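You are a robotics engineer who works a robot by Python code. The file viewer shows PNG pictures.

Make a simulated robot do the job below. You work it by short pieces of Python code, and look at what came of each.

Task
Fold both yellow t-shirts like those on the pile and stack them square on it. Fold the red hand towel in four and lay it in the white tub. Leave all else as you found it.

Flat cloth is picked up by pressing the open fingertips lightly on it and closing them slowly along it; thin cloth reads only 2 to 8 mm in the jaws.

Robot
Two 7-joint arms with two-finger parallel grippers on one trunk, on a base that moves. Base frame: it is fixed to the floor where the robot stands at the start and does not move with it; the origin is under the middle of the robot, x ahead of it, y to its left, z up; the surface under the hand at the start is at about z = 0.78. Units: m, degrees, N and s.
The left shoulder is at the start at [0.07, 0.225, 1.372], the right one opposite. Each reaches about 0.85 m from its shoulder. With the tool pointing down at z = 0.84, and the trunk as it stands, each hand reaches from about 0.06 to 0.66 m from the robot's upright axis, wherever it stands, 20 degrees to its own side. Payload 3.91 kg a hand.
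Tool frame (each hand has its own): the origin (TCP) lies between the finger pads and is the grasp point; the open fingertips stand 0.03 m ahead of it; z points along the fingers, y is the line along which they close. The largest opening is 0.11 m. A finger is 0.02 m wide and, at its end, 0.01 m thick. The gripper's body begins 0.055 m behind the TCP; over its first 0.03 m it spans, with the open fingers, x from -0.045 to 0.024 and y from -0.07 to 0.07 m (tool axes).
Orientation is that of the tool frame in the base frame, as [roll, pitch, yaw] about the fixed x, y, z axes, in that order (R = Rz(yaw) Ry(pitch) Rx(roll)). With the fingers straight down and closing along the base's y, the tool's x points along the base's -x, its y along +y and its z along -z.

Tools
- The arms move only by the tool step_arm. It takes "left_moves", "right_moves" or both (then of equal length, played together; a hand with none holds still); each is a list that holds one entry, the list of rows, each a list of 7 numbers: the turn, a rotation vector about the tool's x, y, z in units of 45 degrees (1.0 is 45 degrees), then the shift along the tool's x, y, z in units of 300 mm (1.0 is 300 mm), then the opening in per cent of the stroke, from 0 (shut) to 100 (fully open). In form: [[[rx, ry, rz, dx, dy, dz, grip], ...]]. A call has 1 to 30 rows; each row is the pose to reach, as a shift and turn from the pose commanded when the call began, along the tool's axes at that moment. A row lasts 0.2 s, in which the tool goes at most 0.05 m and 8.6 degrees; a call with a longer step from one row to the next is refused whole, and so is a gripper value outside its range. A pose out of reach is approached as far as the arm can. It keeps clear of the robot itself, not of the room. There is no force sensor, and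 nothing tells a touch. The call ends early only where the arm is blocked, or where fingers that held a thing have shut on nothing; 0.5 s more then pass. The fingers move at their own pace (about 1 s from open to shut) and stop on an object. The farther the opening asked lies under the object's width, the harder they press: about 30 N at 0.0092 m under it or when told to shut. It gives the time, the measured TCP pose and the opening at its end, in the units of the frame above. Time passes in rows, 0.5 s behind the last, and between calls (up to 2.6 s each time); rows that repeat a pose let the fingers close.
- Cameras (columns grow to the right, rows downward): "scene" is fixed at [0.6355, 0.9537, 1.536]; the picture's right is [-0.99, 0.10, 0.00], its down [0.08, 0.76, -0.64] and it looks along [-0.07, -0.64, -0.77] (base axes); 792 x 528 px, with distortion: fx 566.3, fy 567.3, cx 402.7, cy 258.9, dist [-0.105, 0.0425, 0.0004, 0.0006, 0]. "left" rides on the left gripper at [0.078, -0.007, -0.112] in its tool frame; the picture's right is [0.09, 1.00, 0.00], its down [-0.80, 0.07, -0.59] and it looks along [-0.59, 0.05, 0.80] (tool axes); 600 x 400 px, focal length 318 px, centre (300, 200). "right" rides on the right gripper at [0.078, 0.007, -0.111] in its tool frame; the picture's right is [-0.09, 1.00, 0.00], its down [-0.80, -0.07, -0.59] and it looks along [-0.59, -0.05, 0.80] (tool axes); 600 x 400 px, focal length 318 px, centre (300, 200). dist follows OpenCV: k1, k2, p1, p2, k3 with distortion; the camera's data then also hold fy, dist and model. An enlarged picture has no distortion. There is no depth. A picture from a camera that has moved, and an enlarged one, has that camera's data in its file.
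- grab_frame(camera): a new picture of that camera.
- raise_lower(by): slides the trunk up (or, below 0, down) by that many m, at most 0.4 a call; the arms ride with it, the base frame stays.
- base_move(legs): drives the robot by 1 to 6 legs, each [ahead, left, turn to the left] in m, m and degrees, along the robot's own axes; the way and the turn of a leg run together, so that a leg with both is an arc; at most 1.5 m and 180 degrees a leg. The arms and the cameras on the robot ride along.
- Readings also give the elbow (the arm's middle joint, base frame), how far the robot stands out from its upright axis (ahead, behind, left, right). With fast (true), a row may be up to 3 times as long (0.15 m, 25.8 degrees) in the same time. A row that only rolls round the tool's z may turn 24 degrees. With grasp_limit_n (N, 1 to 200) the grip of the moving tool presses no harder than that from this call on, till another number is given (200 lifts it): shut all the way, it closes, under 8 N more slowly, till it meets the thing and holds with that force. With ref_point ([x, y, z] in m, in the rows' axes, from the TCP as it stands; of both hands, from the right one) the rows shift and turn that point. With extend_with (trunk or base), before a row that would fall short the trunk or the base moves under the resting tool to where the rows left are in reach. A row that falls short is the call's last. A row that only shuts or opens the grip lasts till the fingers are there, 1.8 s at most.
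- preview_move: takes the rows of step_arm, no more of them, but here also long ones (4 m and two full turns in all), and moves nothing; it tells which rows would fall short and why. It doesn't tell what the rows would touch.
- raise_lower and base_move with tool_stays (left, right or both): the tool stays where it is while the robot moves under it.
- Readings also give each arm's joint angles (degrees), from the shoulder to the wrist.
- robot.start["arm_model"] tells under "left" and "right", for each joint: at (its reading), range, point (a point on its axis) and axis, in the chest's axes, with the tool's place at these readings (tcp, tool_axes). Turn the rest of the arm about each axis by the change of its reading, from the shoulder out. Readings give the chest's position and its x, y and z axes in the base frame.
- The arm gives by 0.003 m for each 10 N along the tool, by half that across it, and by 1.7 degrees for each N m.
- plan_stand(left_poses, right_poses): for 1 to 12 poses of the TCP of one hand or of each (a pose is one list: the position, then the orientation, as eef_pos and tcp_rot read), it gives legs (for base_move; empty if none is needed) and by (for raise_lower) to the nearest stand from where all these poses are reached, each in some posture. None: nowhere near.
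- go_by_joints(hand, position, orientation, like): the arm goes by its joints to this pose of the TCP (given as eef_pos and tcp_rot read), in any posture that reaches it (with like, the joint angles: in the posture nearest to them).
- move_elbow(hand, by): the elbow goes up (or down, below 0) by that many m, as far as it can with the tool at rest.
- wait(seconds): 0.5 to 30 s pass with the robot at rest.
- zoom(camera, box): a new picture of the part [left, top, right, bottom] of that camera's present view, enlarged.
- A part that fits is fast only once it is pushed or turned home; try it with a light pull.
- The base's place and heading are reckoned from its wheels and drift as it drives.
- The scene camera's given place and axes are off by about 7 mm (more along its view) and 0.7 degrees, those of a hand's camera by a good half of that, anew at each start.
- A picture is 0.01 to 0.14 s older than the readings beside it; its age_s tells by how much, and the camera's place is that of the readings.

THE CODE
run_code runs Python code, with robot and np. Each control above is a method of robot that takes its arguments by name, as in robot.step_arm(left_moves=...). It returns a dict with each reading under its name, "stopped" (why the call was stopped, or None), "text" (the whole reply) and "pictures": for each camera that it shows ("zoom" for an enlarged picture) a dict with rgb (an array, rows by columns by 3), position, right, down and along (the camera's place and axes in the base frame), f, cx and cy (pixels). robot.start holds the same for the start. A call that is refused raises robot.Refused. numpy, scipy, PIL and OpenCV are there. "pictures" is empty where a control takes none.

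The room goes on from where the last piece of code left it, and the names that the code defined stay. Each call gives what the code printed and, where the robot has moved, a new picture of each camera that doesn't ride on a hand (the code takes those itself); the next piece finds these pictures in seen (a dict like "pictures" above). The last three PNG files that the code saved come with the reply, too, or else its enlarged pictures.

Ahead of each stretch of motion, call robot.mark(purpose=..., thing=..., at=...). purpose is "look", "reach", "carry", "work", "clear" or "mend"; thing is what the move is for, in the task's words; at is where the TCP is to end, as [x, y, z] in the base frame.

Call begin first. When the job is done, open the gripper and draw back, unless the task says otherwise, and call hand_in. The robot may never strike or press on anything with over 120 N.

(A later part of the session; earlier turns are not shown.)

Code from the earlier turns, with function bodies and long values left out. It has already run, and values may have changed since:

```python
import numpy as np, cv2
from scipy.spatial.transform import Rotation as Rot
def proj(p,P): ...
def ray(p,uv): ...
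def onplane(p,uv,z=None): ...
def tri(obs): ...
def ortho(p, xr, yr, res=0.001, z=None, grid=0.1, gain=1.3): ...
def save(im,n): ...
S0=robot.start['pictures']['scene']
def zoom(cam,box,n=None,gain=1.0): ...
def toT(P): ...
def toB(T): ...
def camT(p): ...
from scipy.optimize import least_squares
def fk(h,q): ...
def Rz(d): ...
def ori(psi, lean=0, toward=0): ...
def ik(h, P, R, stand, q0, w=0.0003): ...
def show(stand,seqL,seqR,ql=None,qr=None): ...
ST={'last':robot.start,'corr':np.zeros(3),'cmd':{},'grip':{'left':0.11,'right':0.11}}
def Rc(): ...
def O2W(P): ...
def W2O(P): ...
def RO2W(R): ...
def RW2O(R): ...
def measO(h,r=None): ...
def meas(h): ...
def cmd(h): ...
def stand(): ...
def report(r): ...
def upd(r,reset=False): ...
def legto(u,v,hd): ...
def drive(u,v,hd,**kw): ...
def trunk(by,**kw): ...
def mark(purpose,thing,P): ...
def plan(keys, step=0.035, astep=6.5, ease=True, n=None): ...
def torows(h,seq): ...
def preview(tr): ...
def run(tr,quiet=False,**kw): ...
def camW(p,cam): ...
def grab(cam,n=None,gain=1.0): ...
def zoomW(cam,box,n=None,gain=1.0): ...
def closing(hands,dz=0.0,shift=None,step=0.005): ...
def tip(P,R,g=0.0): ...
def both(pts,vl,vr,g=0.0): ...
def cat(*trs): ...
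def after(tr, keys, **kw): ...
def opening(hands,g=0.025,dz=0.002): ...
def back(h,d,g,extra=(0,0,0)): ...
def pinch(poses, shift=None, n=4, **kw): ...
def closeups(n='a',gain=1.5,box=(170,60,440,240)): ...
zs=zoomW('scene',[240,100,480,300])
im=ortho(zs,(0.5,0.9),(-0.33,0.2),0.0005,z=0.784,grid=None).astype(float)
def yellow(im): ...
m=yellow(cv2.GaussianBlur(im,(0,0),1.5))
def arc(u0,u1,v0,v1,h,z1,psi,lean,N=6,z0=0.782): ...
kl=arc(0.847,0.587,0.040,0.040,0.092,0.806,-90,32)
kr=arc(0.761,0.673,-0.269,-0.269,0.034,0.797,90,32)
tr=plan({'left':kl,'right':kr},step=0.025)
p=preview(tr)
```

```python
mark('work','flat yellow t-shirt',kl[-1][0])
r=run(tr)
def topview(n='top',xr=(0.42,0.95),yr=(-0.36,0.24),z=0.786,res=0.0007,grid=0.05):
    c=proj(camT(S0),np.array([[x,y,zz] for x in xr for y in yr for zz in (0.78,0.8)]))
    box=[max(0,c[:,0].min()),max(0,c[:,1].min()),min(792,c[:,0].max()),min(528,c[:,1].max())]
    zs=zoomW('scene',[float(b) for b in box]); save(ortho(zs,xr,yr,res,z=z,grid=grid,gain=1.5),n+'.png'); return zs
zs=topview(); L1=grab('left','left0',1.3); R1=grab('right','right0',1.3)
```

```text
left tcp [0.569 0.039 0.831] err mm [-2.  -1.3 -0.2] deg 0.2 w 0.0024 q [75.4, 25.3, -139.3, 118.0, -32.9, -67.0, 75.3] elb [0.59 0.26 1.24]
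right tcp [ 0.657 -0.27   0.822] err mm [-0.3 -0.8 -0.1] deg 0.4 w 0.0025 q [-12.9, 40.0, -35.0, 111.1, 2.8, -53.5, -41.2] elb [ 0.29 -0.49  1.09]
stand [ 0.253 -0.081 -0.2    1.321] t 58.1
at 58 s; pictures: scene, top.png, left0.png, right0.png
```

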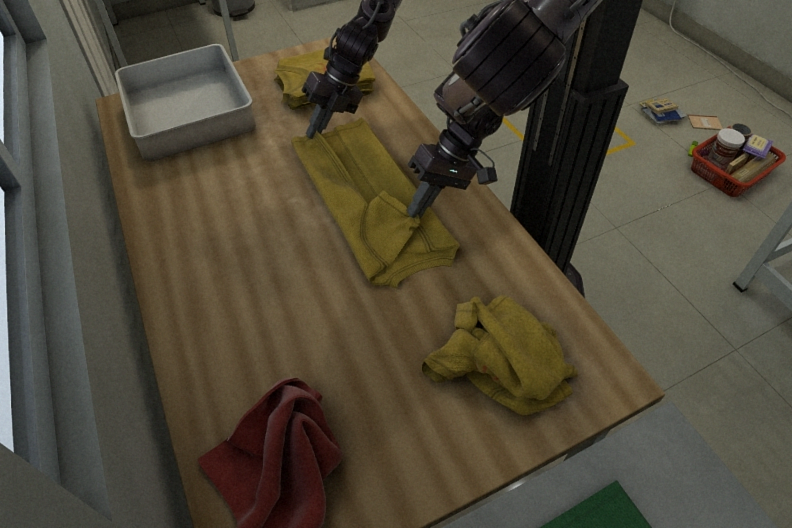

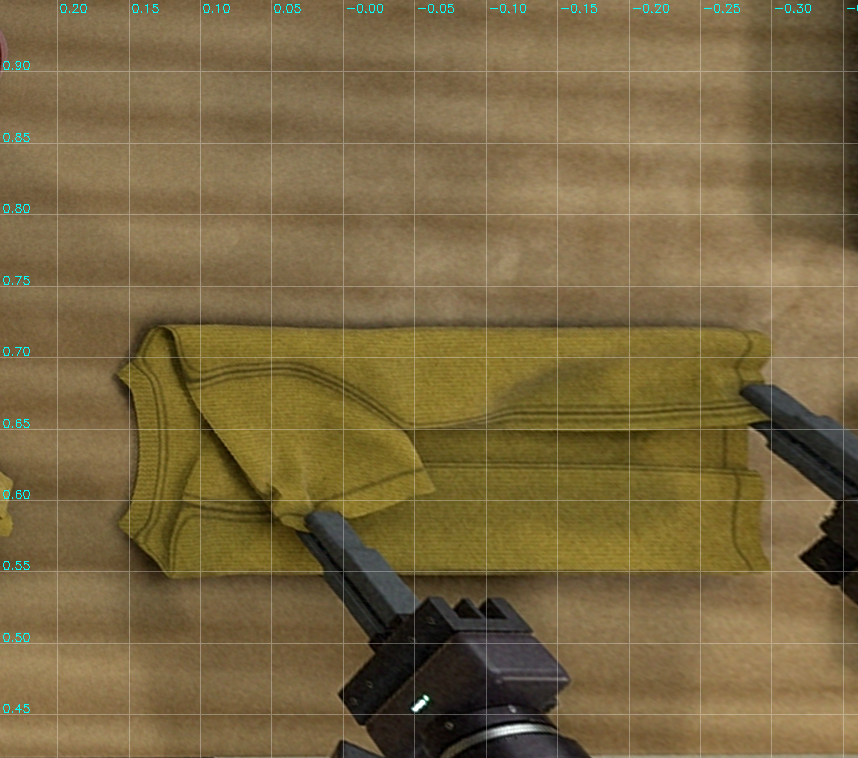

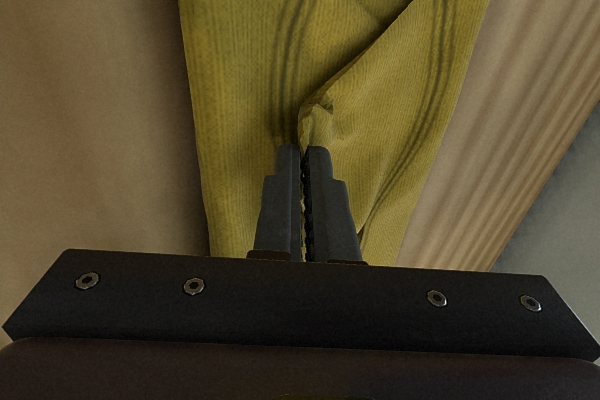

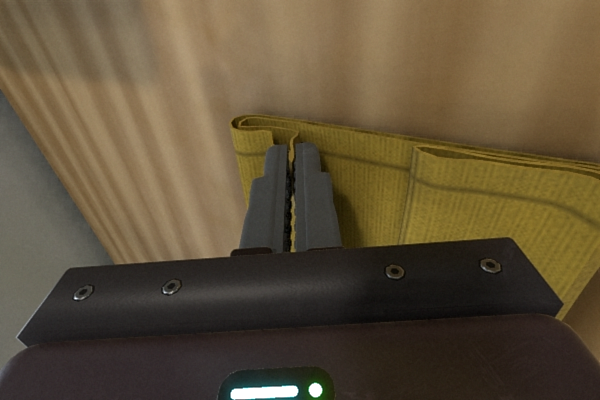

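```python
def qnow(h): return np.array(ST['last'][h+'_joint angles'],float)
def ori2(psi,lean=0,toward=0,splay=0):
    # splay: wrist tipped toward the camera's side
    return ori(psi,lean,toward)@Rot.from_euler('y',-splay,degrees=True).as_matrix()
print(ori2(0,0,0,10)[:,2])
un,uf=0.568,0.702
def halfposes(lean=15):
    L=[tip((uf,-0.265,0.783),ori2(180,0,-90,5)),tip((uf,-0.07,0.94),ori2(180,8,-90,5)),tip((uf,0.11,0.81),ori2(180,lean,-90,5)),tip((uf,-0.06,0.783),ori2(180,0,-90,5))]
    R=[tip((un,-0.265,0.783),ori2(0,0,-90,5)),tip((un,-0.07,0.94),ori2(0,8,-90,5)),tip((un,0.11,0.81),ori2(0,lean,-90,5)),tip((un,-0.06,0.783),ori2(0,0,-90,5))]
    return [x[:2] for x in L],[x[:2] for x in R]
sl,sr=halfposes()
def pose6(P,R): return [*W2O(P).tolist(),*Rot.from_matrix(RW2O(R)).as_euler('xyz',degrees=True).tolist()]
r=robot.plan_stand(left_poses=[pose6(*x) for x in sl],right_poses=[pose6(*x) for x in sr]); print(r['text'])
for st in ((0.25,0.05,-25,1.3),(0.27,0.07,-30,1.3),(0.25,0.0,-15,1.3),(0.28,0.1,-40,1.28)):
    show(st,sl,sr,qnow('left'),qnow('right'))
```

```text
[ 0.174  0.    -0.985]
legs: None
by: None
(0.25, 0.05, -25, 1.3)
  left [ 0.7  -0.26  0.81] [  76.  -20. -136.   32.  -47.   29.    4.] 0.016 5.4 [0.6  0.01 1.22]
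  left [ 0.7  -0.07  0.97] [ 109.   26. -129.  102.  -48.   15.   10.] 0.0 0.0 [0.69 0.22 1.38]
  left [0.7  0.12 0.84] [  97.   56. -144.  106.  -30.    2.  -22.] 0.0 0.0 [0.67 0.37 1.31]
  left [ 0.7  -0.06  0.81] [  86.   14. -131.   79.  -47.    9.    3.] 0.0 0.0 [0.69 0.15 1.27]
  right [ 0.57 -0.26  0.81] [ -7.   0. -14. 100.  17. -89. -28.] 0.0 0.0 [ 0.2  -0.18  1.  ]
  right [ 0.57 -0.07  0.97] [   7.    6.  -53.  117.    0. -112.   27.] 0.009 4.2 [ 0.26 -0.22  1.  ]
  right [0.57 0.12 0.84] [  17.  -17.  -80.   72.    6. -101.   47.] 0.0 0.0 [ 0.34 -0.12  1.03]
  right [ 0.57 -0.06  0.81] [ -2.   5. -46.  98.  -5. -89.  26.] 0.0 0.0 [ 0.21 -0.19  1.  ]
(0.27, 0.07, -30, 1.3)
  left [ 0.7  -0.26  0.81] [  77.  -20. -141.   33.  -45.   33.   12.] 0.009 3.1 [ 0.61 -0.    1.22]
  left [ 0.7  -0.07  0.97] [ 114.   26. -136.  107.  -42.   14.   18.] 0.0 0.0 [0.72 0.21 1.4 ]
  left [0.7  0.12 0.84] [  96.   63. -144.  112.  -30.   -3.  -21.] 0.0 0.0 [0.7  0.38 1.3 ]
  left [ 0.7  -0.06  0.81] [  85.   19. -129.   84.  -48.    5.    7.] 0.0 0.0 [0.73 0.16 1.26]
  right [ 0.57 -0.26  0.81] [ -6.  -0. -15.  99.  15. -89. -30.] 0.0 0.0 [ 0.21 -0.15  1.  ]
  right [ 0.57 -0.07  0.97] [   7.    7.  -54.  118.    0. -112.   23.] 0.008 3.9 [ 0.25 -0.2   1.  ]
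  right [0.57 0.12 0.84] [  16.  -14.  -84.   76.    6. -101.   46.] 0.0 0.0 [ 0.33 -0.12  1.03]
  right [ 0.57 -0.06  0.81] [ -3.   5. -47.  99.  -5. -89.  22.] 0.0 0.0 [ 0.21 -0.17  1.  ]
(0.25, 0.0, -15, 1.3)
  left [ 0.7  -0.26  0.81] [ 43. -20. -34.  30. -45. -70. -84.] 0.012 4.2 [0.54 0.04 1.11]
  left [ 0.7  -0.07  0.97] [   8.  -12.  -14.  104.   -0. -112. -149.] 0.008 3.6 [0.41 0.12 1.01]
  left [0.7  0.12 0.84] [   2.  -20.   30.  101.  -26. -103. -169.] 0.001 0.5 [0.37 0.1  1.02]
  left [ 0.7  -0.06  0.81] [   9.   -7.  -16.   81.  -12.  -96. -136.] 0.0 0.0 [0.42 0.14 1.01]
  right [ 0.57 -0.26  0.81] [-15.   3. -14. 108.  22. -88. -23.] 0.0 0.0 [ 0.19 -0.23  1.01]
  right [ 0.57 -0.07  0.97] [   6.    8.  -53.  120.    0. -112.   37.] 0.011 5.6 [ 0.29 -0.27  1.  ]
  right [0.57 0.12 0.84] [  17.  -19.  -77.   67.    5. -101.   55.] 0.0 0.0 [ 0.37 -0.15  1.04]
  right [ 0.57 -0.06  0.81] [ -3.   7. -47. 101.  -4. -89.  36.] 0.0 0.0 [ 0.25 -0.26  1.  ]
(0.28, 0.1, -40, 1.28)
  left [ 0.7  -0.26  0.81] [  82.  -13. -144.   40.  -43.   36.   21.] 0.0 0.0 [ 0.64 -0.02  1.23]
  left [ 0.7  -0.07  0.97] [ 123.   33. -143.  115.  -39.   13.   25.] 0.0 0.0 [0.74 0.2  1.41]
  left [0.7  0.12 0.84] [  99.   79. -144.  120.  -35.   -9.  -21.] 0.0 0.0 [0.72 0.41 1.28]
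  left [ 0.7  -0.06  0.81] [  87.   30. -127.   92.  -51.    1.   12.] 0.0 0.0 [0.77 0.16 1.25]
  right [ 0.57 -0.26  0.81] [  2.  -2. -19.  94.  12. -92. -33.] 0.0 0.0 [ 0.22 -0.12  0.98]
  right [ 0.57 -0.07  0.97] [   9.    3.  -56.  117.    0. -112.   15.] 0.011 5.2 [ 0.23 -0.15  0.98]
  right [0.57 0.12 0.84] [  16.  -14.  -88.   81.    7. -103.   40.] 0.0 0.0 [ 0.3 -0.1  1. ]
  right [ 0.57 -0.06  0.81] [ -1.   2. -48.  99.  -4. -92.  13.] 0.0 0.0 [ 0.19 -0.12  0.98]
at 58 s; pictures: scene
```

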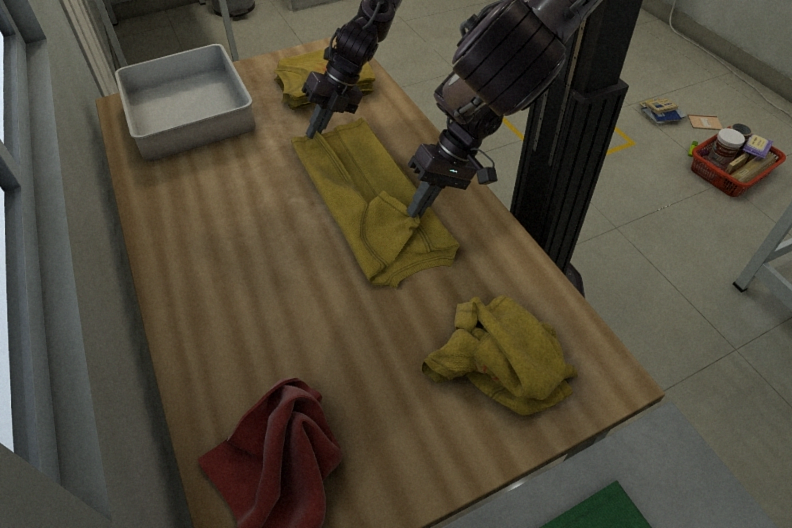

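```python
def rel(st,key,frm=None):
    # the pose that, from the present stand, is to the robot what `key` is from stand st
    s=stand() if frm is None else frm; P,R,g=key; D=Rz(s[2]-st[2])
    dz=(s[3]-st[3]) if len(st)>3 else 0
    return (D@(np.array(P)-[st[0],st[1],0])+[s[0],s[1],dz],D@R,g)
def pv(tr,label=''):
    n=len(next(iter(tr.values()))); idx=list(range(n)) if n<=30 else np.linspace(0,n-1,30).round().astype(int)
    r=robot.preview_move(**{h+'_moves':[torows(h,[s[i] for i in idx])] for h,s in tr.items()}); print(label,n,'rows:',r['text'][:420]); return 'every row' in r['text']
def halfkeys(sp,lean=15):
    out={}
    for h,u,psi in (('left',uf,180),('right',un,0)):
        out[h]=[tip((u,-0.275,0.86),ori2(psi,0,-90,sp[h])),tip((u,-0.275,0.783),ori2(psi,0,-90,sp[h])),tip((u,-0.22,0.89),ori2(psi,3,-90,sp[h])),tip((u,-0.07,0.94),ori2(psi,8,-90,sp[h])),tip((u,0.06,0.89),ori2(psi,12,-90,sp[h])),tip((u,0.11,0.81),ori2(psi,lean,-90,sp[h]))]
    return out
k=halfkeys({'left':3,'right':10})
for st in ((0.28,0.08,-40,1.32),(0.28,0.05,-35,1.32),(0.27,0.0,-30,1.32),(0.28,0.0,-40,1.32),(0.28,0.1,-50,1.32),(0.28,0.08,-40,1.27)):
    tr={h:[back(h,0.05,0.03)]+[rel(st,x) for x in k[h]] for h in k}
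    pv(tr,str(st))
```

```text
(0.28, 0.08, -40, 1.32) 7 rows: right hand would fall short: row 6, 7 (row 6: the arm would meet the robot's body; short by 0.071 m and 2.0 degrees; no clear posture reaches the last pose from here; it does with the base 0.071 m ahead and 0.071 to the left; with extend_with the robot looks for a place from which the rows are in reach)
(0.28, 0.05, -35, 1.32) 7 rows: right hand would fall short: row 6, 7 (row 6: joint 5, 7 at its end (1 is at the shoulder); short by 0.105 m and 4.0 degrees; no clear posture reaches the last pose from here; it does with the base 0.071 m ahead and 0.071 to the left; it does with the tool turned by [28.0, 6.0, 9.0] degrees about the base axes; with extend_with the robot looks for a place from which the rows are in reach)
(0.27, 0.0, -30, 1.32) 7 rows: right hand would fall short: row 6, 7 (row 6: the arm would meet the robot's body; short by 0.063 m and 1.0 degrees; no clear posture reaches the last pose from here; it does with the base 0.0 m ahead and 0.2 to the left; with extend_with the robot looks for a place from which the rows are in reach)
(0.28, 0.0, -40, 1.32) 7 rows: right hand would fall short: row 6, 7 (row 6: the arm would meet the robot's body; short by 0.106 m and 3.0 degrees; no clear posture reaches the last pose from here; it does with the base 0.0 m ahead and 0.2 to the left; with extend_with the robot looks for a place from which the rows are in reach)
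(0.28, 0.1, -50, 1.32) 7 rows: right hand would fall short: row 6, 7 (row 6: the arm would meet the robot's body; short by 0.082 m and 2.0 degrees; no clear posture reaches the last pose from here; it does with the base 0.071 m ahead and 0.071 to the left; it does with the tool turned by [25.0, 13.0, 9.0] degrees about the base axes; with extend_with the robot looks for a place from which the rows are in reach)
(0.28, 0.08, -40, 1.27) 7 rows: right hand would fall short: row 6, 7 (row 6: the arm would meet the robot's body; short by 0.064 m and 2.0 degrees; no clear posture reaches the last pose from here; it does with the base 0.071 m ahead and 0.071 to the left; with extend_with the robot looks for a place from which the rows are in reach)
at 58 s; pictures: scene
```

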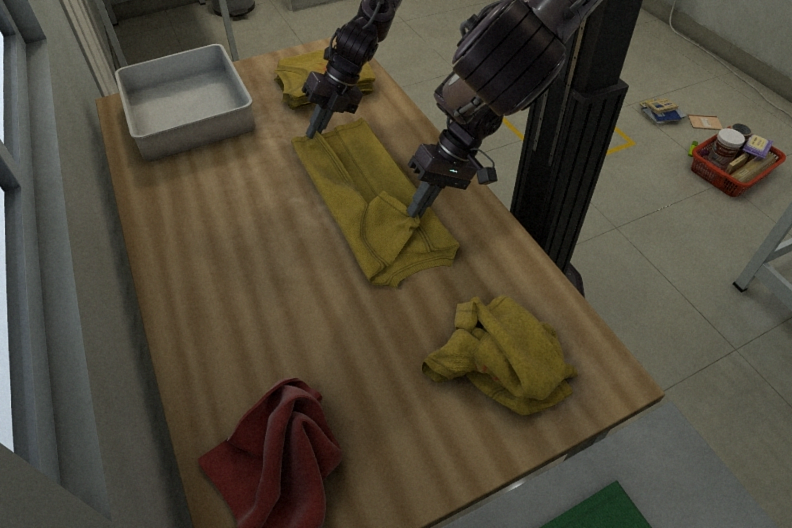

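```python
A=(0.27,-0.03,-35); B=(0.27,0.15,-35); sp={'left':4,'right':8}; HU={'left':uf,'right':un}; HP={'left':180,'right':0}
def hk(h,v,z,lean,g=0.0): return tip((HU[h],v,z),ori2(HP[h],lean,-90,sp[h]),g)
full={h:[back(h,0.05,0.03),rel(A,hk(h,-0.272,0.83,-6)),rel(A,hk(h,-0.272,0.782,-6)),rel(A,hk(h,-0.165,0.915,5)),rel(B,hk(h,0.08,0.87,12)),rel(B,hk(h,0.115,0.812,15)),rel(B,hk(h,0.13,0.87,15)),rel(B,hk(h,-0.06,0.83,-6)),rel(B,hk(h,-0.06,0.785,-6)),rel(B,hk(h,0.0,1.03,0))] for h in HU}
ok=pv(full)
tr=after(opening(['left','right'],0.024,0.003),{h:[back(h,0.04,0.028,(-0.006,0,0)),rel(A,hk(h,-0.272,0.835,-6,0.034))] for h in HU},astep=7.5)
ok2=pv(tr)
```

```text
10 rows: right hand would fall short: row 10 (row 10: the arm would meet the robot's body; short by 0.169 m and 4.0 degrees; another posture of the arm reaches the last pose; with extend_with the robot looks for a place from which the rows are in reach)
 17 rows: every row is in reach
at 58 s; pictures: scene
```

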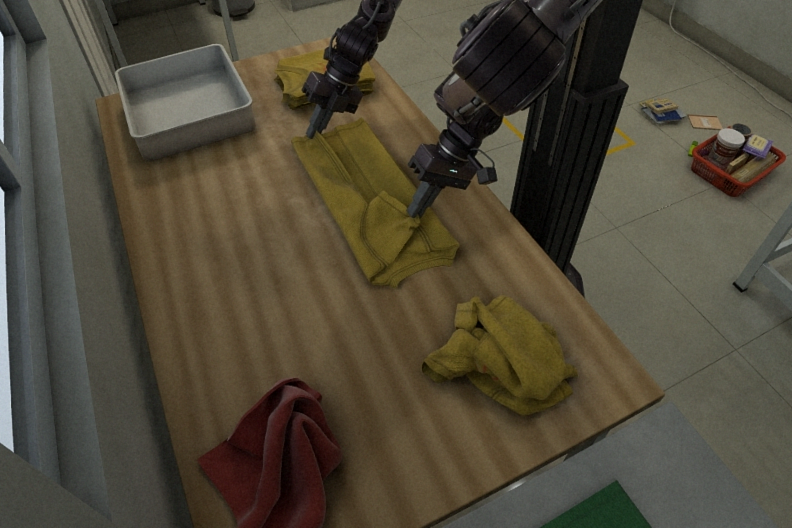

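```python
mark('reach','flat yellow t-shirt, hem corners',(0.70,-0.272,0.865))
r=run(tr)
r=drive(*A)
zs=topview(); L1=grab('left',None); R1=grab('right',None)
save(np.clip(np.hstack([L1['rgb'],R1['rgb']])*1.3,0,255).astype(np.uint8),'a.png')
save(np.hstack([ortho(x,(0.5,0.78),(-0.42,-0.14),0.0005,z=0.788,grid=0.02) for x in (L1,R1)]),'b.png')
```

```text
left tcp [ 0.748 -0.036  0.864] err mm [-1.5 -1.4 -0.7] deg 0.3 w 0.0344 q [83.6, 3.7, -121.9, 64.1, -63.2, 12.5, 8.8] elb [0.62 0.15 1.28]
right tcp [ 0.634 -0.115  0.864] err mm [-0.8 -0.3 -0.1] deg 0.2 w 0.0345 q [-10.7, -3.7, -22.9, 106.4, -2.3, -91.4, -10.8] elb [ 0.29 -0.28  1.02]
stand [ 0.253 -0.081 -0.2    1.32 ] t 62.5
left tcp [ 0.699 -0.279  0.864] err mm [0. 0. 0.] deg 0.0 w 0.0344 q [83.6, 3.6, -121.9, 64.0, -63.2, 12.5, 8.9] elb [ 0.7  -0.06  1.28]
right tcp [ 0.559 -0.277  0.864] err mm [0. 0. 0.] deg 0.0 w 0.0345 q [-10.8, -3.8, -22.8, 106.5, -2.3, -91.4, -10.9] elb [ 0.18 -0.21  1.02]
stand [  0.275  -0.028 -35.7     1.32 ] t 64.4
at 64 s; pictures: scene, top.png, a.png, b.png
```

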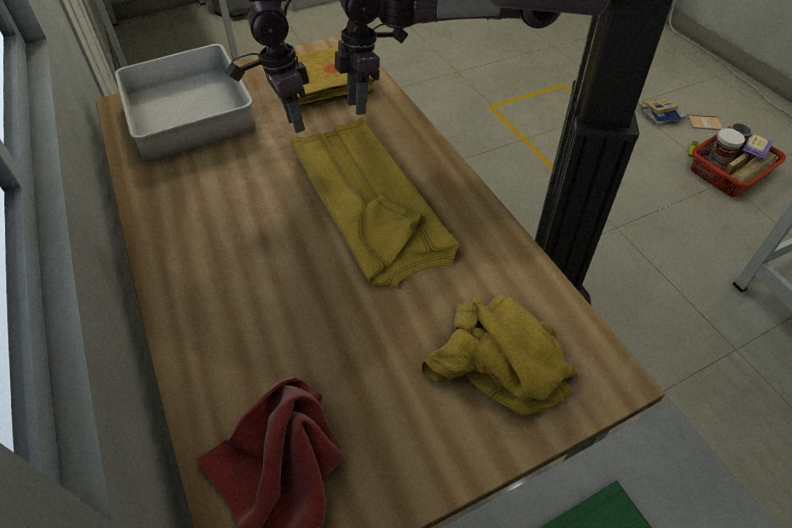

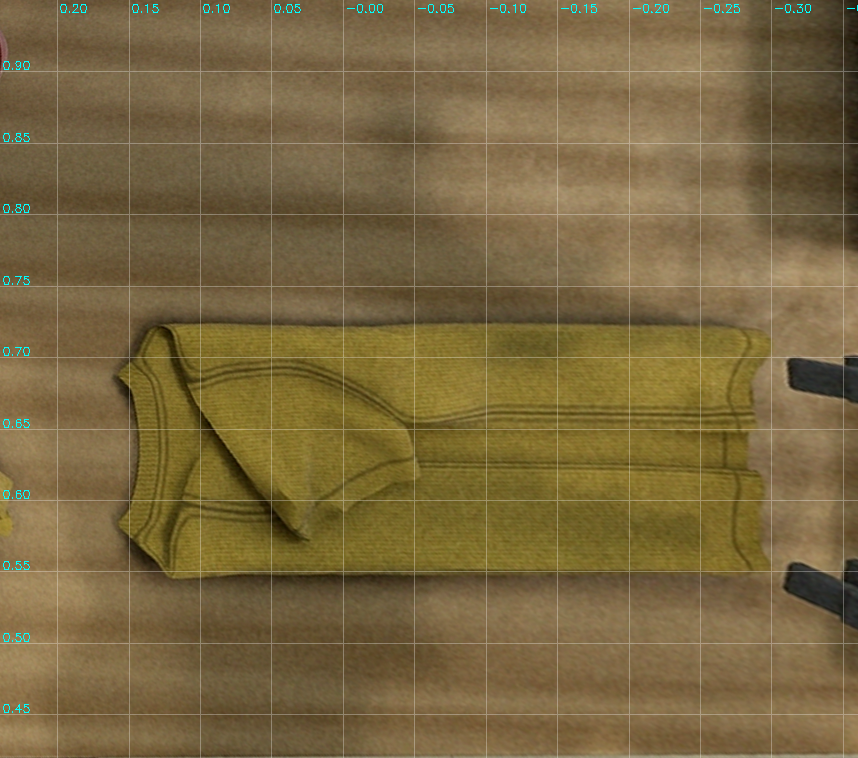

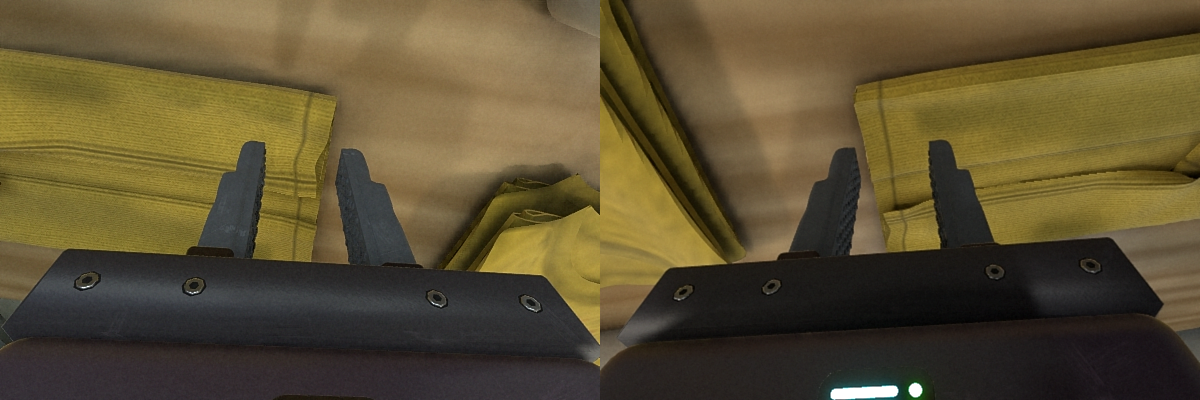

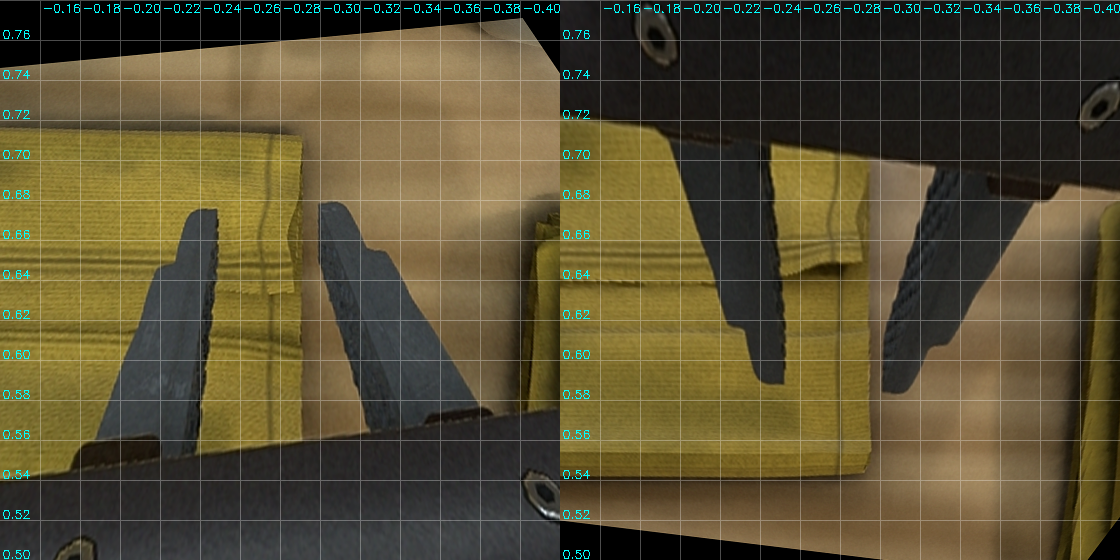

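```python
def cam_in_tool(h):
    p=camW(robot.grab_frame(camera=h)['pictures'][h],h); P,R=meas(h); q=dict(p)
    q['position']=R.T@(p['position']-P)
    for k in ('right','down','along'): q[k]=R.T@p[k]
    return q
obs={'left':{0.11:[(183,136),(420,155)],0.0344:[(265,141.5),(340,149)]},'right':{0.11:[(180,154),(408,134)],0.0345:[(254,148),(330,141)]}}
CO={}
for h in obs:
    c=cam_in_tool(h); print(h,c['position'].round(4))
    def f(x):
        q=dict(c); q['position']=c['position']+x[:3]; e=[]
        for w,uv in obs[h].items():
            e+=list((proj(q,np.array([[0.01,-w/2-x[3],0.03],[0.01,w/2+x[3],0.03]]))-np.array(uv)).ravel())
        return np.r_[e,x[:3]*100]
    s=least_squares(f,np.zeros(4)); print(s.x.round(4),s.fun.round(1)); CO[h]=s.x[:3]
```

```text
left [ 0.078 -0.007 -0.112]
[-0.001 -0.     0.007  0.   ] [-0.5 -0.  -0.6 -0.4  0.4  1.   0.7 -0.6 -0.1 -0.   0.7]
right [ 0.078  0.007 -0.112]
[ 0.003  0.004 -0.001  0.002] [-0.1 -0.7  0.1  1.1  0.  -0.7  0.1  0.3  0.3  0.4 -0.1]
at 64 s; pictures: none, as the robot has not moved
```

```python
CO={'left':np.array([-0.001,0,0.006]),'right':np.array([0.003,0.004,0.0])}
def camW(p,cam):
    if cam=='scene': return camT(p)
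    q=dict(p); q['position']=O2W(p['position'])+meas(cam)[1]@CO[cam]
    for k in ('right','down','along'): q[k]=Rc()@toT(p[k])
    return q
L1=grab('left'); R1=grab('right'); S=grab('scene')
print('L corner',onplane(L1,[[337,96],[319,198],[0,50]],0.788)); print('R corner',onplane(R1,[[255,89],[283,213],[599,32]],0.788))
save(np.hstack([ortho(x,(0.44,0.78),(-0.42,-0.14),0.0007,z=0.788,grid=0.04) for x in (L1,R1,zs)]),'b.png')
```

```text
L corner [[ 0.713 -0.29   0.788]
 [ 0.638 -0.289  0.788]
 [ 0.716 -0.094  0.788]]
R corner [[ 0.543 -0.289  0.788]
 [ 0.647 -0.287  0.788]
 [ 0.539 -0.09   0.788]]
at 64 s; pictures: b.png
```

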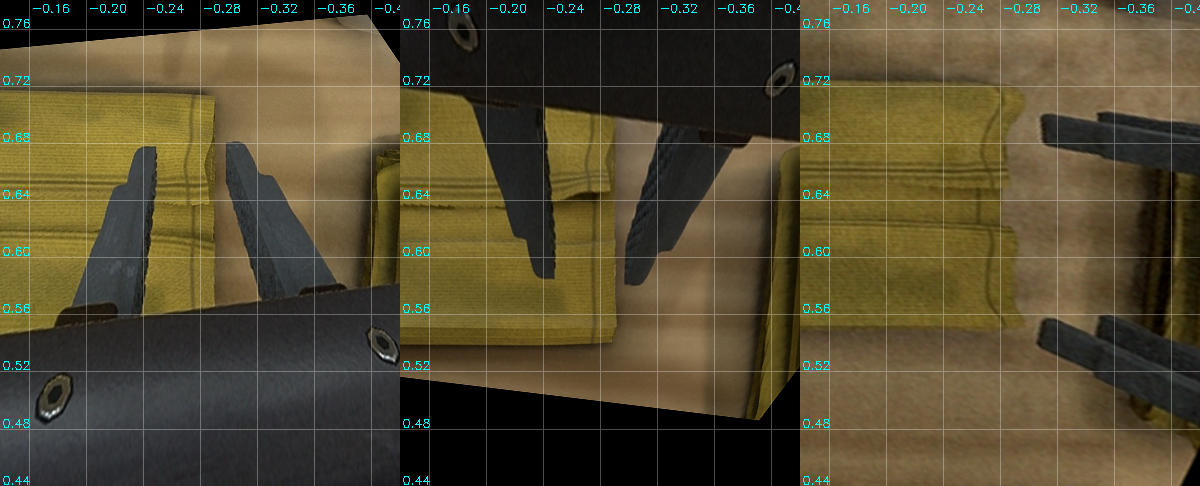

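```python
ST['corr']+=np.array([0.007,0.003,0])
mark('reach','flat yellow t-shirt, hem corners',(0.702,-0.26,0.812))
tr=pinch({h:((HU[h],-0.272,0.7825+(0.0005 if h=='right' else 0)),ori2(HP[h],-5,-90,sp[h]),0.034) for h in HU},shift={h:(0,0.013,0.0008) for h in HU},n=5)
if pv(tr):
    r=run(tr); closeups()
```

```text
15 rows: every row is in reach
left tcp [ 0.704 -0.262  0.814] err mm [-0.4 -0.6  0.6] deg 0.3 w 0.0044 q [77.7, 4.1, -123.7, 61.0, -58.1, 8.9, 7.7] elb [ 0.71 -0.05  1.25]
right tcp [ 0.563 -0.262  0.815] err mm [-0.4 -0.7  1. ] deg 0.3 w 0.0048 q [-11.3, -2.0, -24.8, 99.5, -1.7, -83.0, -9.8] elb [ 0.18 -0.21  1.02]
stand [  0.283  -0.025 -35.7     1.32 ] t 73.0
at 73 s; pictures: scene, a.png
```

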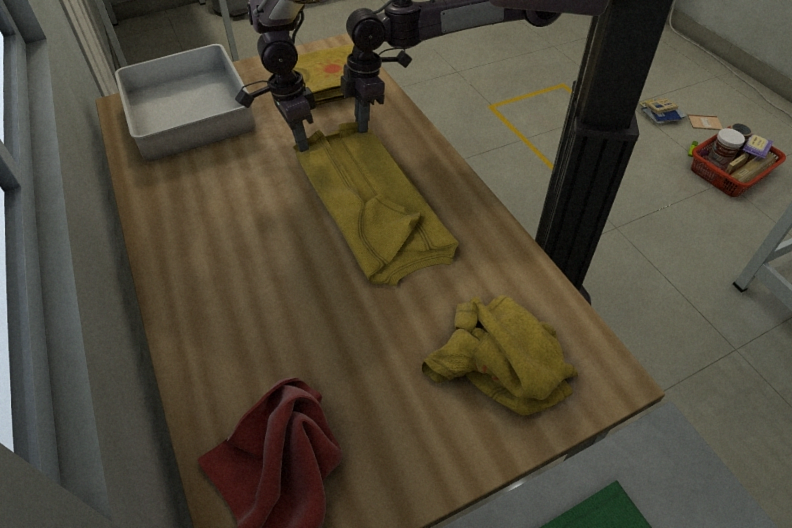

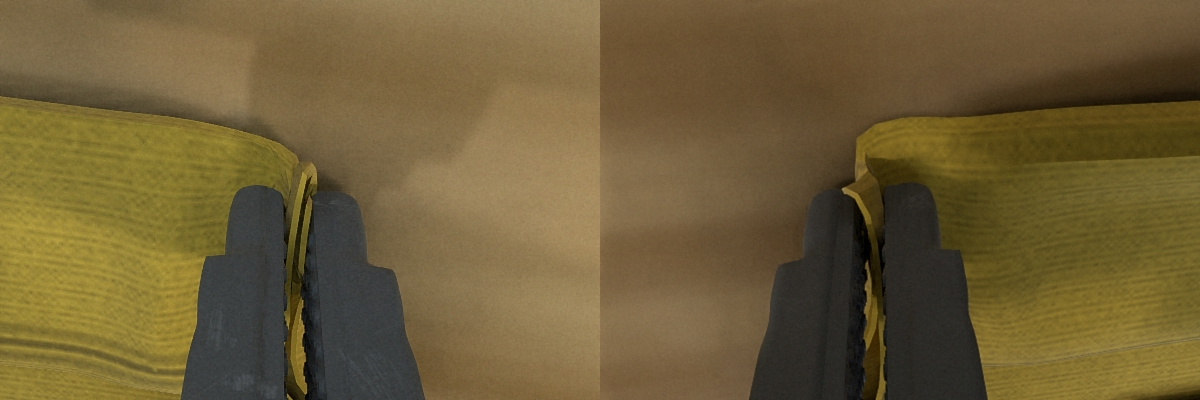

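```python
mark('work','flat yellow t-shirt, fold in half',(0.702,0.12,0.84))
tr=plan({h:[hk(h,-0.215,0.845,0),hk(h,-0.135,0.918,6)] for h in HU},step=0.03)
if pv(tr):
    r=run(tr,quiet=True)
    s=stand(); r=drive(s[0],s[1]+0.175,s[2])
    tr=plan({h:[hk(h,0.078,0.868,12),hk(h,0.110,0.815,15)] for h in HU},step=0.025)
    if pv(tr): r=run(tr)
    zs=topview(); L1=grab('left',None); R1=grab('right',None)
    save(np.clip(np.hstack([L1['rgb'],R1['rgb']])*1.3,0,255).astype(np.uint8),'a.png')
    save(np.hstack([ortho(x,(0.5,0.78),(-0.1,0.2),0.0005,z=0.79,grid=0.02) for x in (L1,R1)]),'b.png')
```

```text
9 rows: every row is in reach
left tcp [0.702 0.041 0.948] err mm [0. 0. 0.] deg 0.0 w 0.0043 q [97.1, 45.0, -121.1, 113.0, -57.4, -2.5, 10.2] elb [0.76 0.32 1.34]
right tcp [0.562 0.042 0.947] err mm [0. 0. 0.] deg 0.0 w 0.0032 q [6.2, 4.1, -61.1, 112.3, -5.5, -107.0, 30.4] elb [ 0.23 -0.1   1.02]
stand [  0.274   0.149 -35.9     1.32 ] t 77.9
 8 rows: every row is in reach
left tcp [0.704 0.117 0.844] err mm [-0.3 -0.6  0.5] deg 0.3 w 0.0042 q [77.7, 62.3, -122.8, 111.1, -35.5, -13.0, -15.6] elb [0.74 0.41 1.28]
right tcp [0.564 0.117 0.844] err mm [-0.  -0.7  0.5] deg 0.4 w 0.0032 q [16.2, -2.3, -82.9, 87.9, -3.2, -97.0, 48.2] elb [ 0.29 -0.1   1.03]
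stand [  0.274   0.149 -35.9     1.32 ] t 80.7
at 81 s; pictures: scene, top.png, a.png, b.png
```

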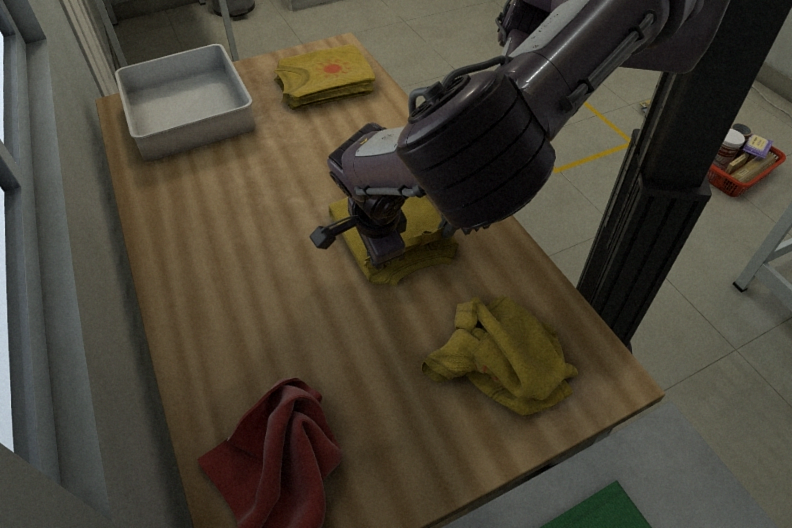

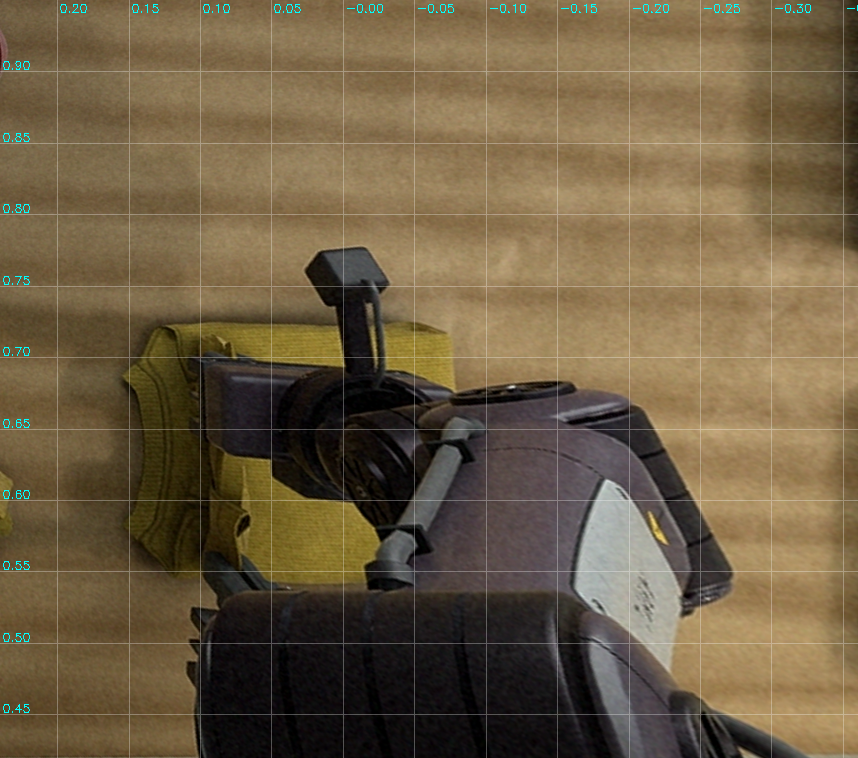

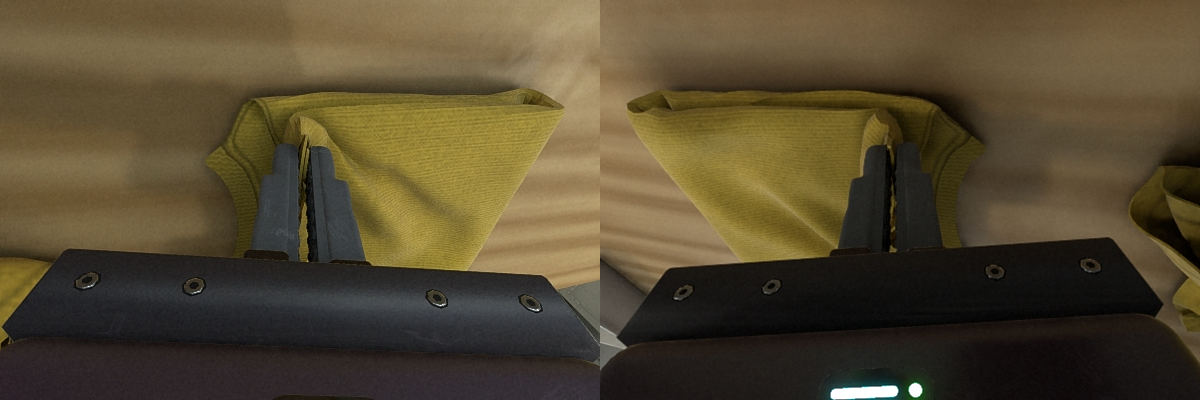

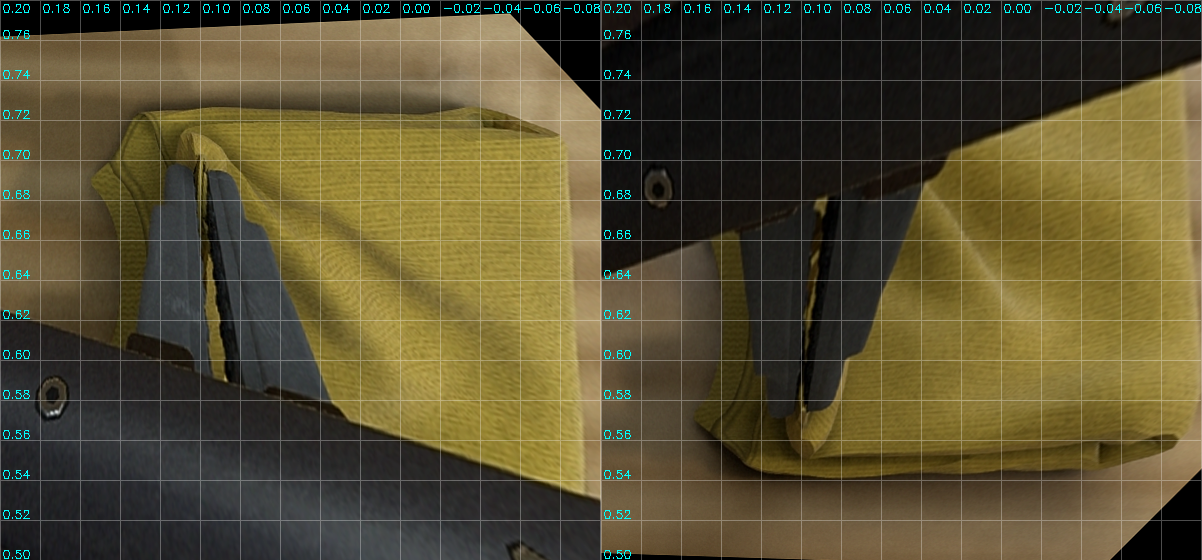

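```python
HU={'left':0.703,'right':0.566}
tr=after(opening(['left','right'],0.024,0.001),{h:[hk(h,0.128,0.852,15,0.03),hk(h,0.07,0.868,8,0.036),hk(h,-0.058,0.84,-6,0.04)] for h in HU},step=0.03)
if pv(tr):
    mark('reach','folded yellow t-shirt',(0.703,-0.058,0.87))
    r=run(tr)
    zs=topview(); L1=grab('left',None); R1=grab('right',None)
    save(np.clip(np.hstack([L1['rgb'],R1['rgb']])*1.3,0,255).astype(np.uint8),'a.png')
    save(np.hstack([ortho(x,(0.5,0.78),(-0.13,0.17),0.0005,z=0.795,grid=0.02) for x in (L1,R1)]),'b.png')
```

```text
14 rows: every row is in reach
left tcp [ 0.705 -0.062  0.87 ] err mm [-0.5 -0.6 -0.2] deg 0.1 w 0.0399 q [81.0, 14.5, -114.0, 74.5, -67.8, 3.0, 7.6] elb [0.73 0.17 1.27]
right tcp [ 0.561 -0.062  0.869] err mm [-0.9 -0.6 -0.1] deg 0.3 w 0.0401 q [-12.0, -2.3, -27.1, 108.0, -12.1, -91.0, 2.4] elb [ 0.18 -0.03  1.02]
stand [  0.274   0.149 -35.9     1.32 ] t 84.7
at 85 s; pictures: scene, top.png, a.png, b.png
```

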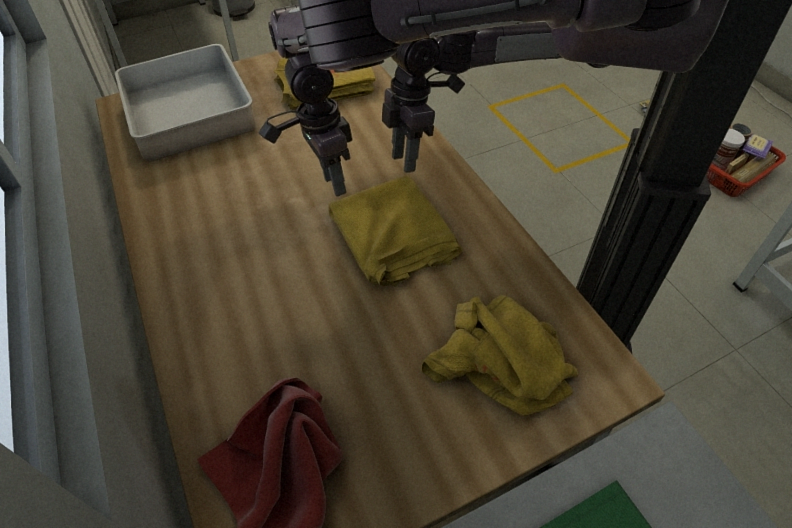

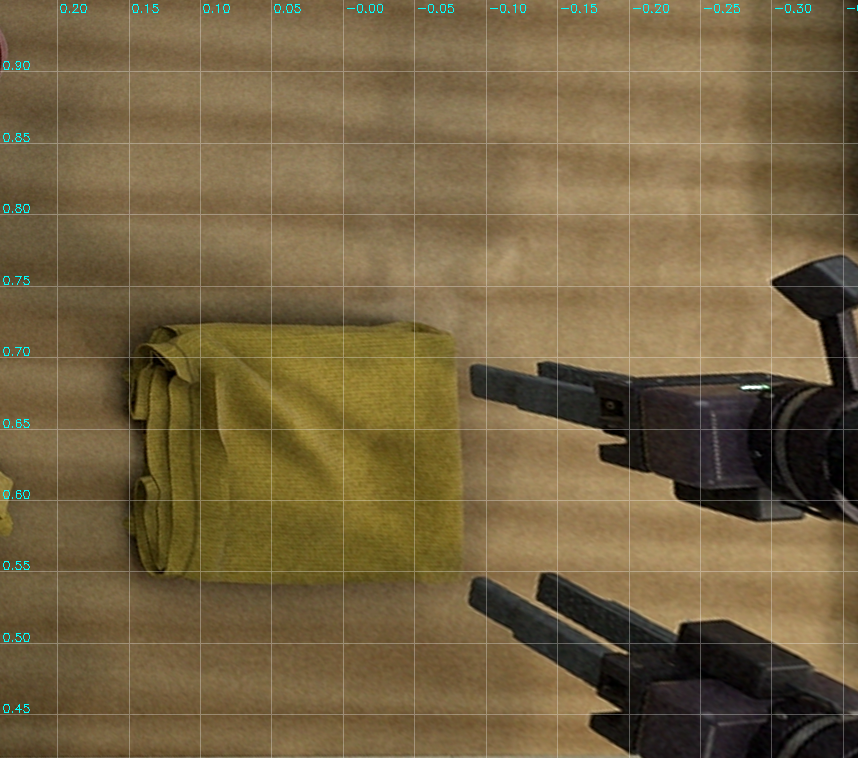

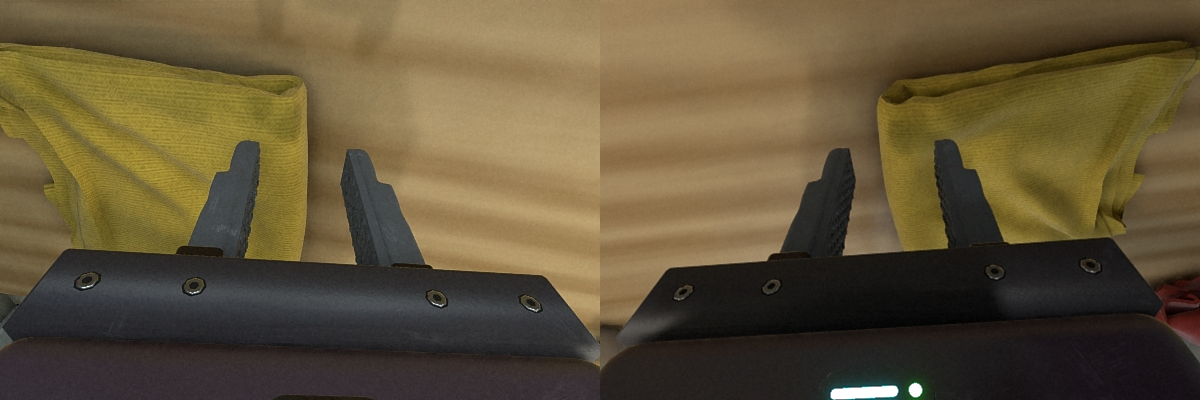

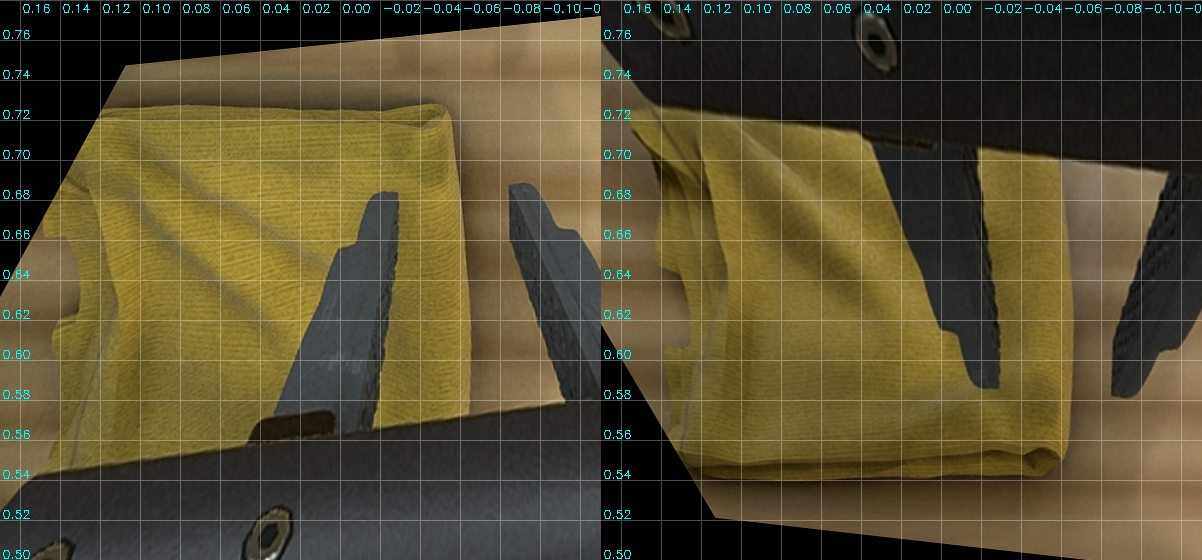

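```python
HU={'left':0.703,'right':0.567}; FV={'left':-0.0405,'right':-0.047}
tr=pinch({h:((HU[h],FV[h],0.7855),ori2(HP[h],-9,-90,sp[h]),0.04) for h in HU},shift={h:(0,0.013,0.002) for h in HU},n=5)
def pair(c,hd,lean,half=0.068,spl=None,g=0.0):
    # two hands `half` either side of c, fingers leaning toward heading hd, cameras outward
    n=Rz(hd)@np.array([0,1.,0]); spl=spl or sp
    return {'left':tip(np.array(c)+half*n,ori2(hd-90,lean,hd,spl['left']),g),'right':tip(np.array(c)-half*n,ori2(hd+90,lean,hd,spl['right']),g)}
def pairs(lst,**kw):
    ps=[pair(*x,**kw) for x in lst]; return {h:[p[h] for p in ps] for h in ('left','right')}
s=stand(); fwd=Rz(s[2])@np.array([1.,0,0])
end=np.array([s[0],s[1],1.05])+0.56*fwd
lift=pairs([((0.635,-0.02,0.87),-90,10),((0.64,-0.04,0.99),-80,28),(end,s[2],38)])
pv(after(tr,lift))
if pv(tr):
    r=run(tr); closeups()
```

```text
33 rows: every row is in reach
 16 rows: every row is in reach
left tcp [ 0.704 -0.035  0.819] err mm [-0.7 -2.3  1.4] deg 0.3 w 0.0074 q [76.6, 13.1, -118.7, 69.9, -64.3, 3.0, 5.7] elb [0.73 0.16 1.24]
right tcp [ 0.562 -0.04   0.818] err mm [-0.8 -1.3  0.9] deg 0.2 w 0.0076 q [-12.8, -3.6, -26.9, 99.6, -11.8, -83.0, 1.8] elb [ 0.18 -0.02  1.02]
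stand [  0.274   0.149 -35.9     1.32 ] t 88.4
at 88 s; pictures: scene, a.png
```

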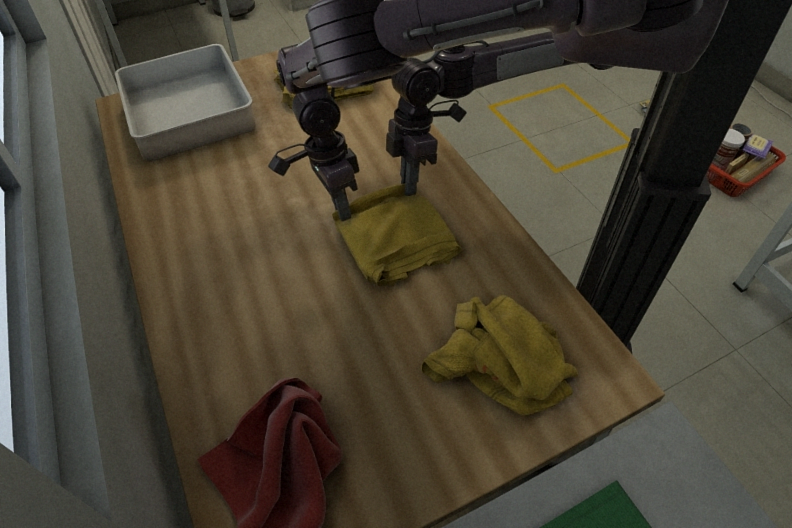

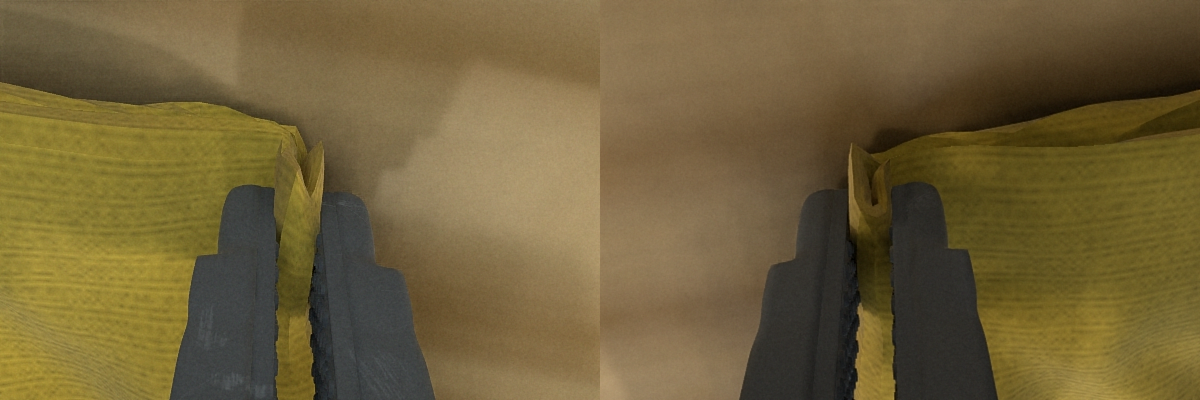

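```python
tr=plan(lift,step=0.025,astep=5)
if pv(tr):
    mark('carry','folded yellow t-shirt',lift['left'][-1][0])
    r=run(tr)
    L1=grab('left',None); R1=grab('right',None)
    save(np.clip(np.hstack([L1['rgb'],R1['rgb']])*1.3,0,255).astype(np.uint8),'a.png')
    zoomW('scene',[200,20,440,200],'b',1.7)
```

```text
23 rows: every row is in reach
left tcp [ 0.753 -0.113  1.074] err mm [-0.6 -1.2  0.2] deg 0.2 w 0.0072 q [94.2, 32.6, -99.4, 110.4, -67.9, -35.2, 72.0] elb [0.76 0.25 1.34]
right tcp [ 0.67  -0.229  1.073] err mm [-1.  -1.2 -0.1] deg 0.4 w 0.0072 q [115.8, 28.9, -126.0, 114.7, -45.7, -25.3, 77.2] elb [ 0.32 -0.33  1.43]
stand [  0.274   0.149 -35.9     1.321] t 95.8
at 96 s; pictures: scene, a.png, b.png
```

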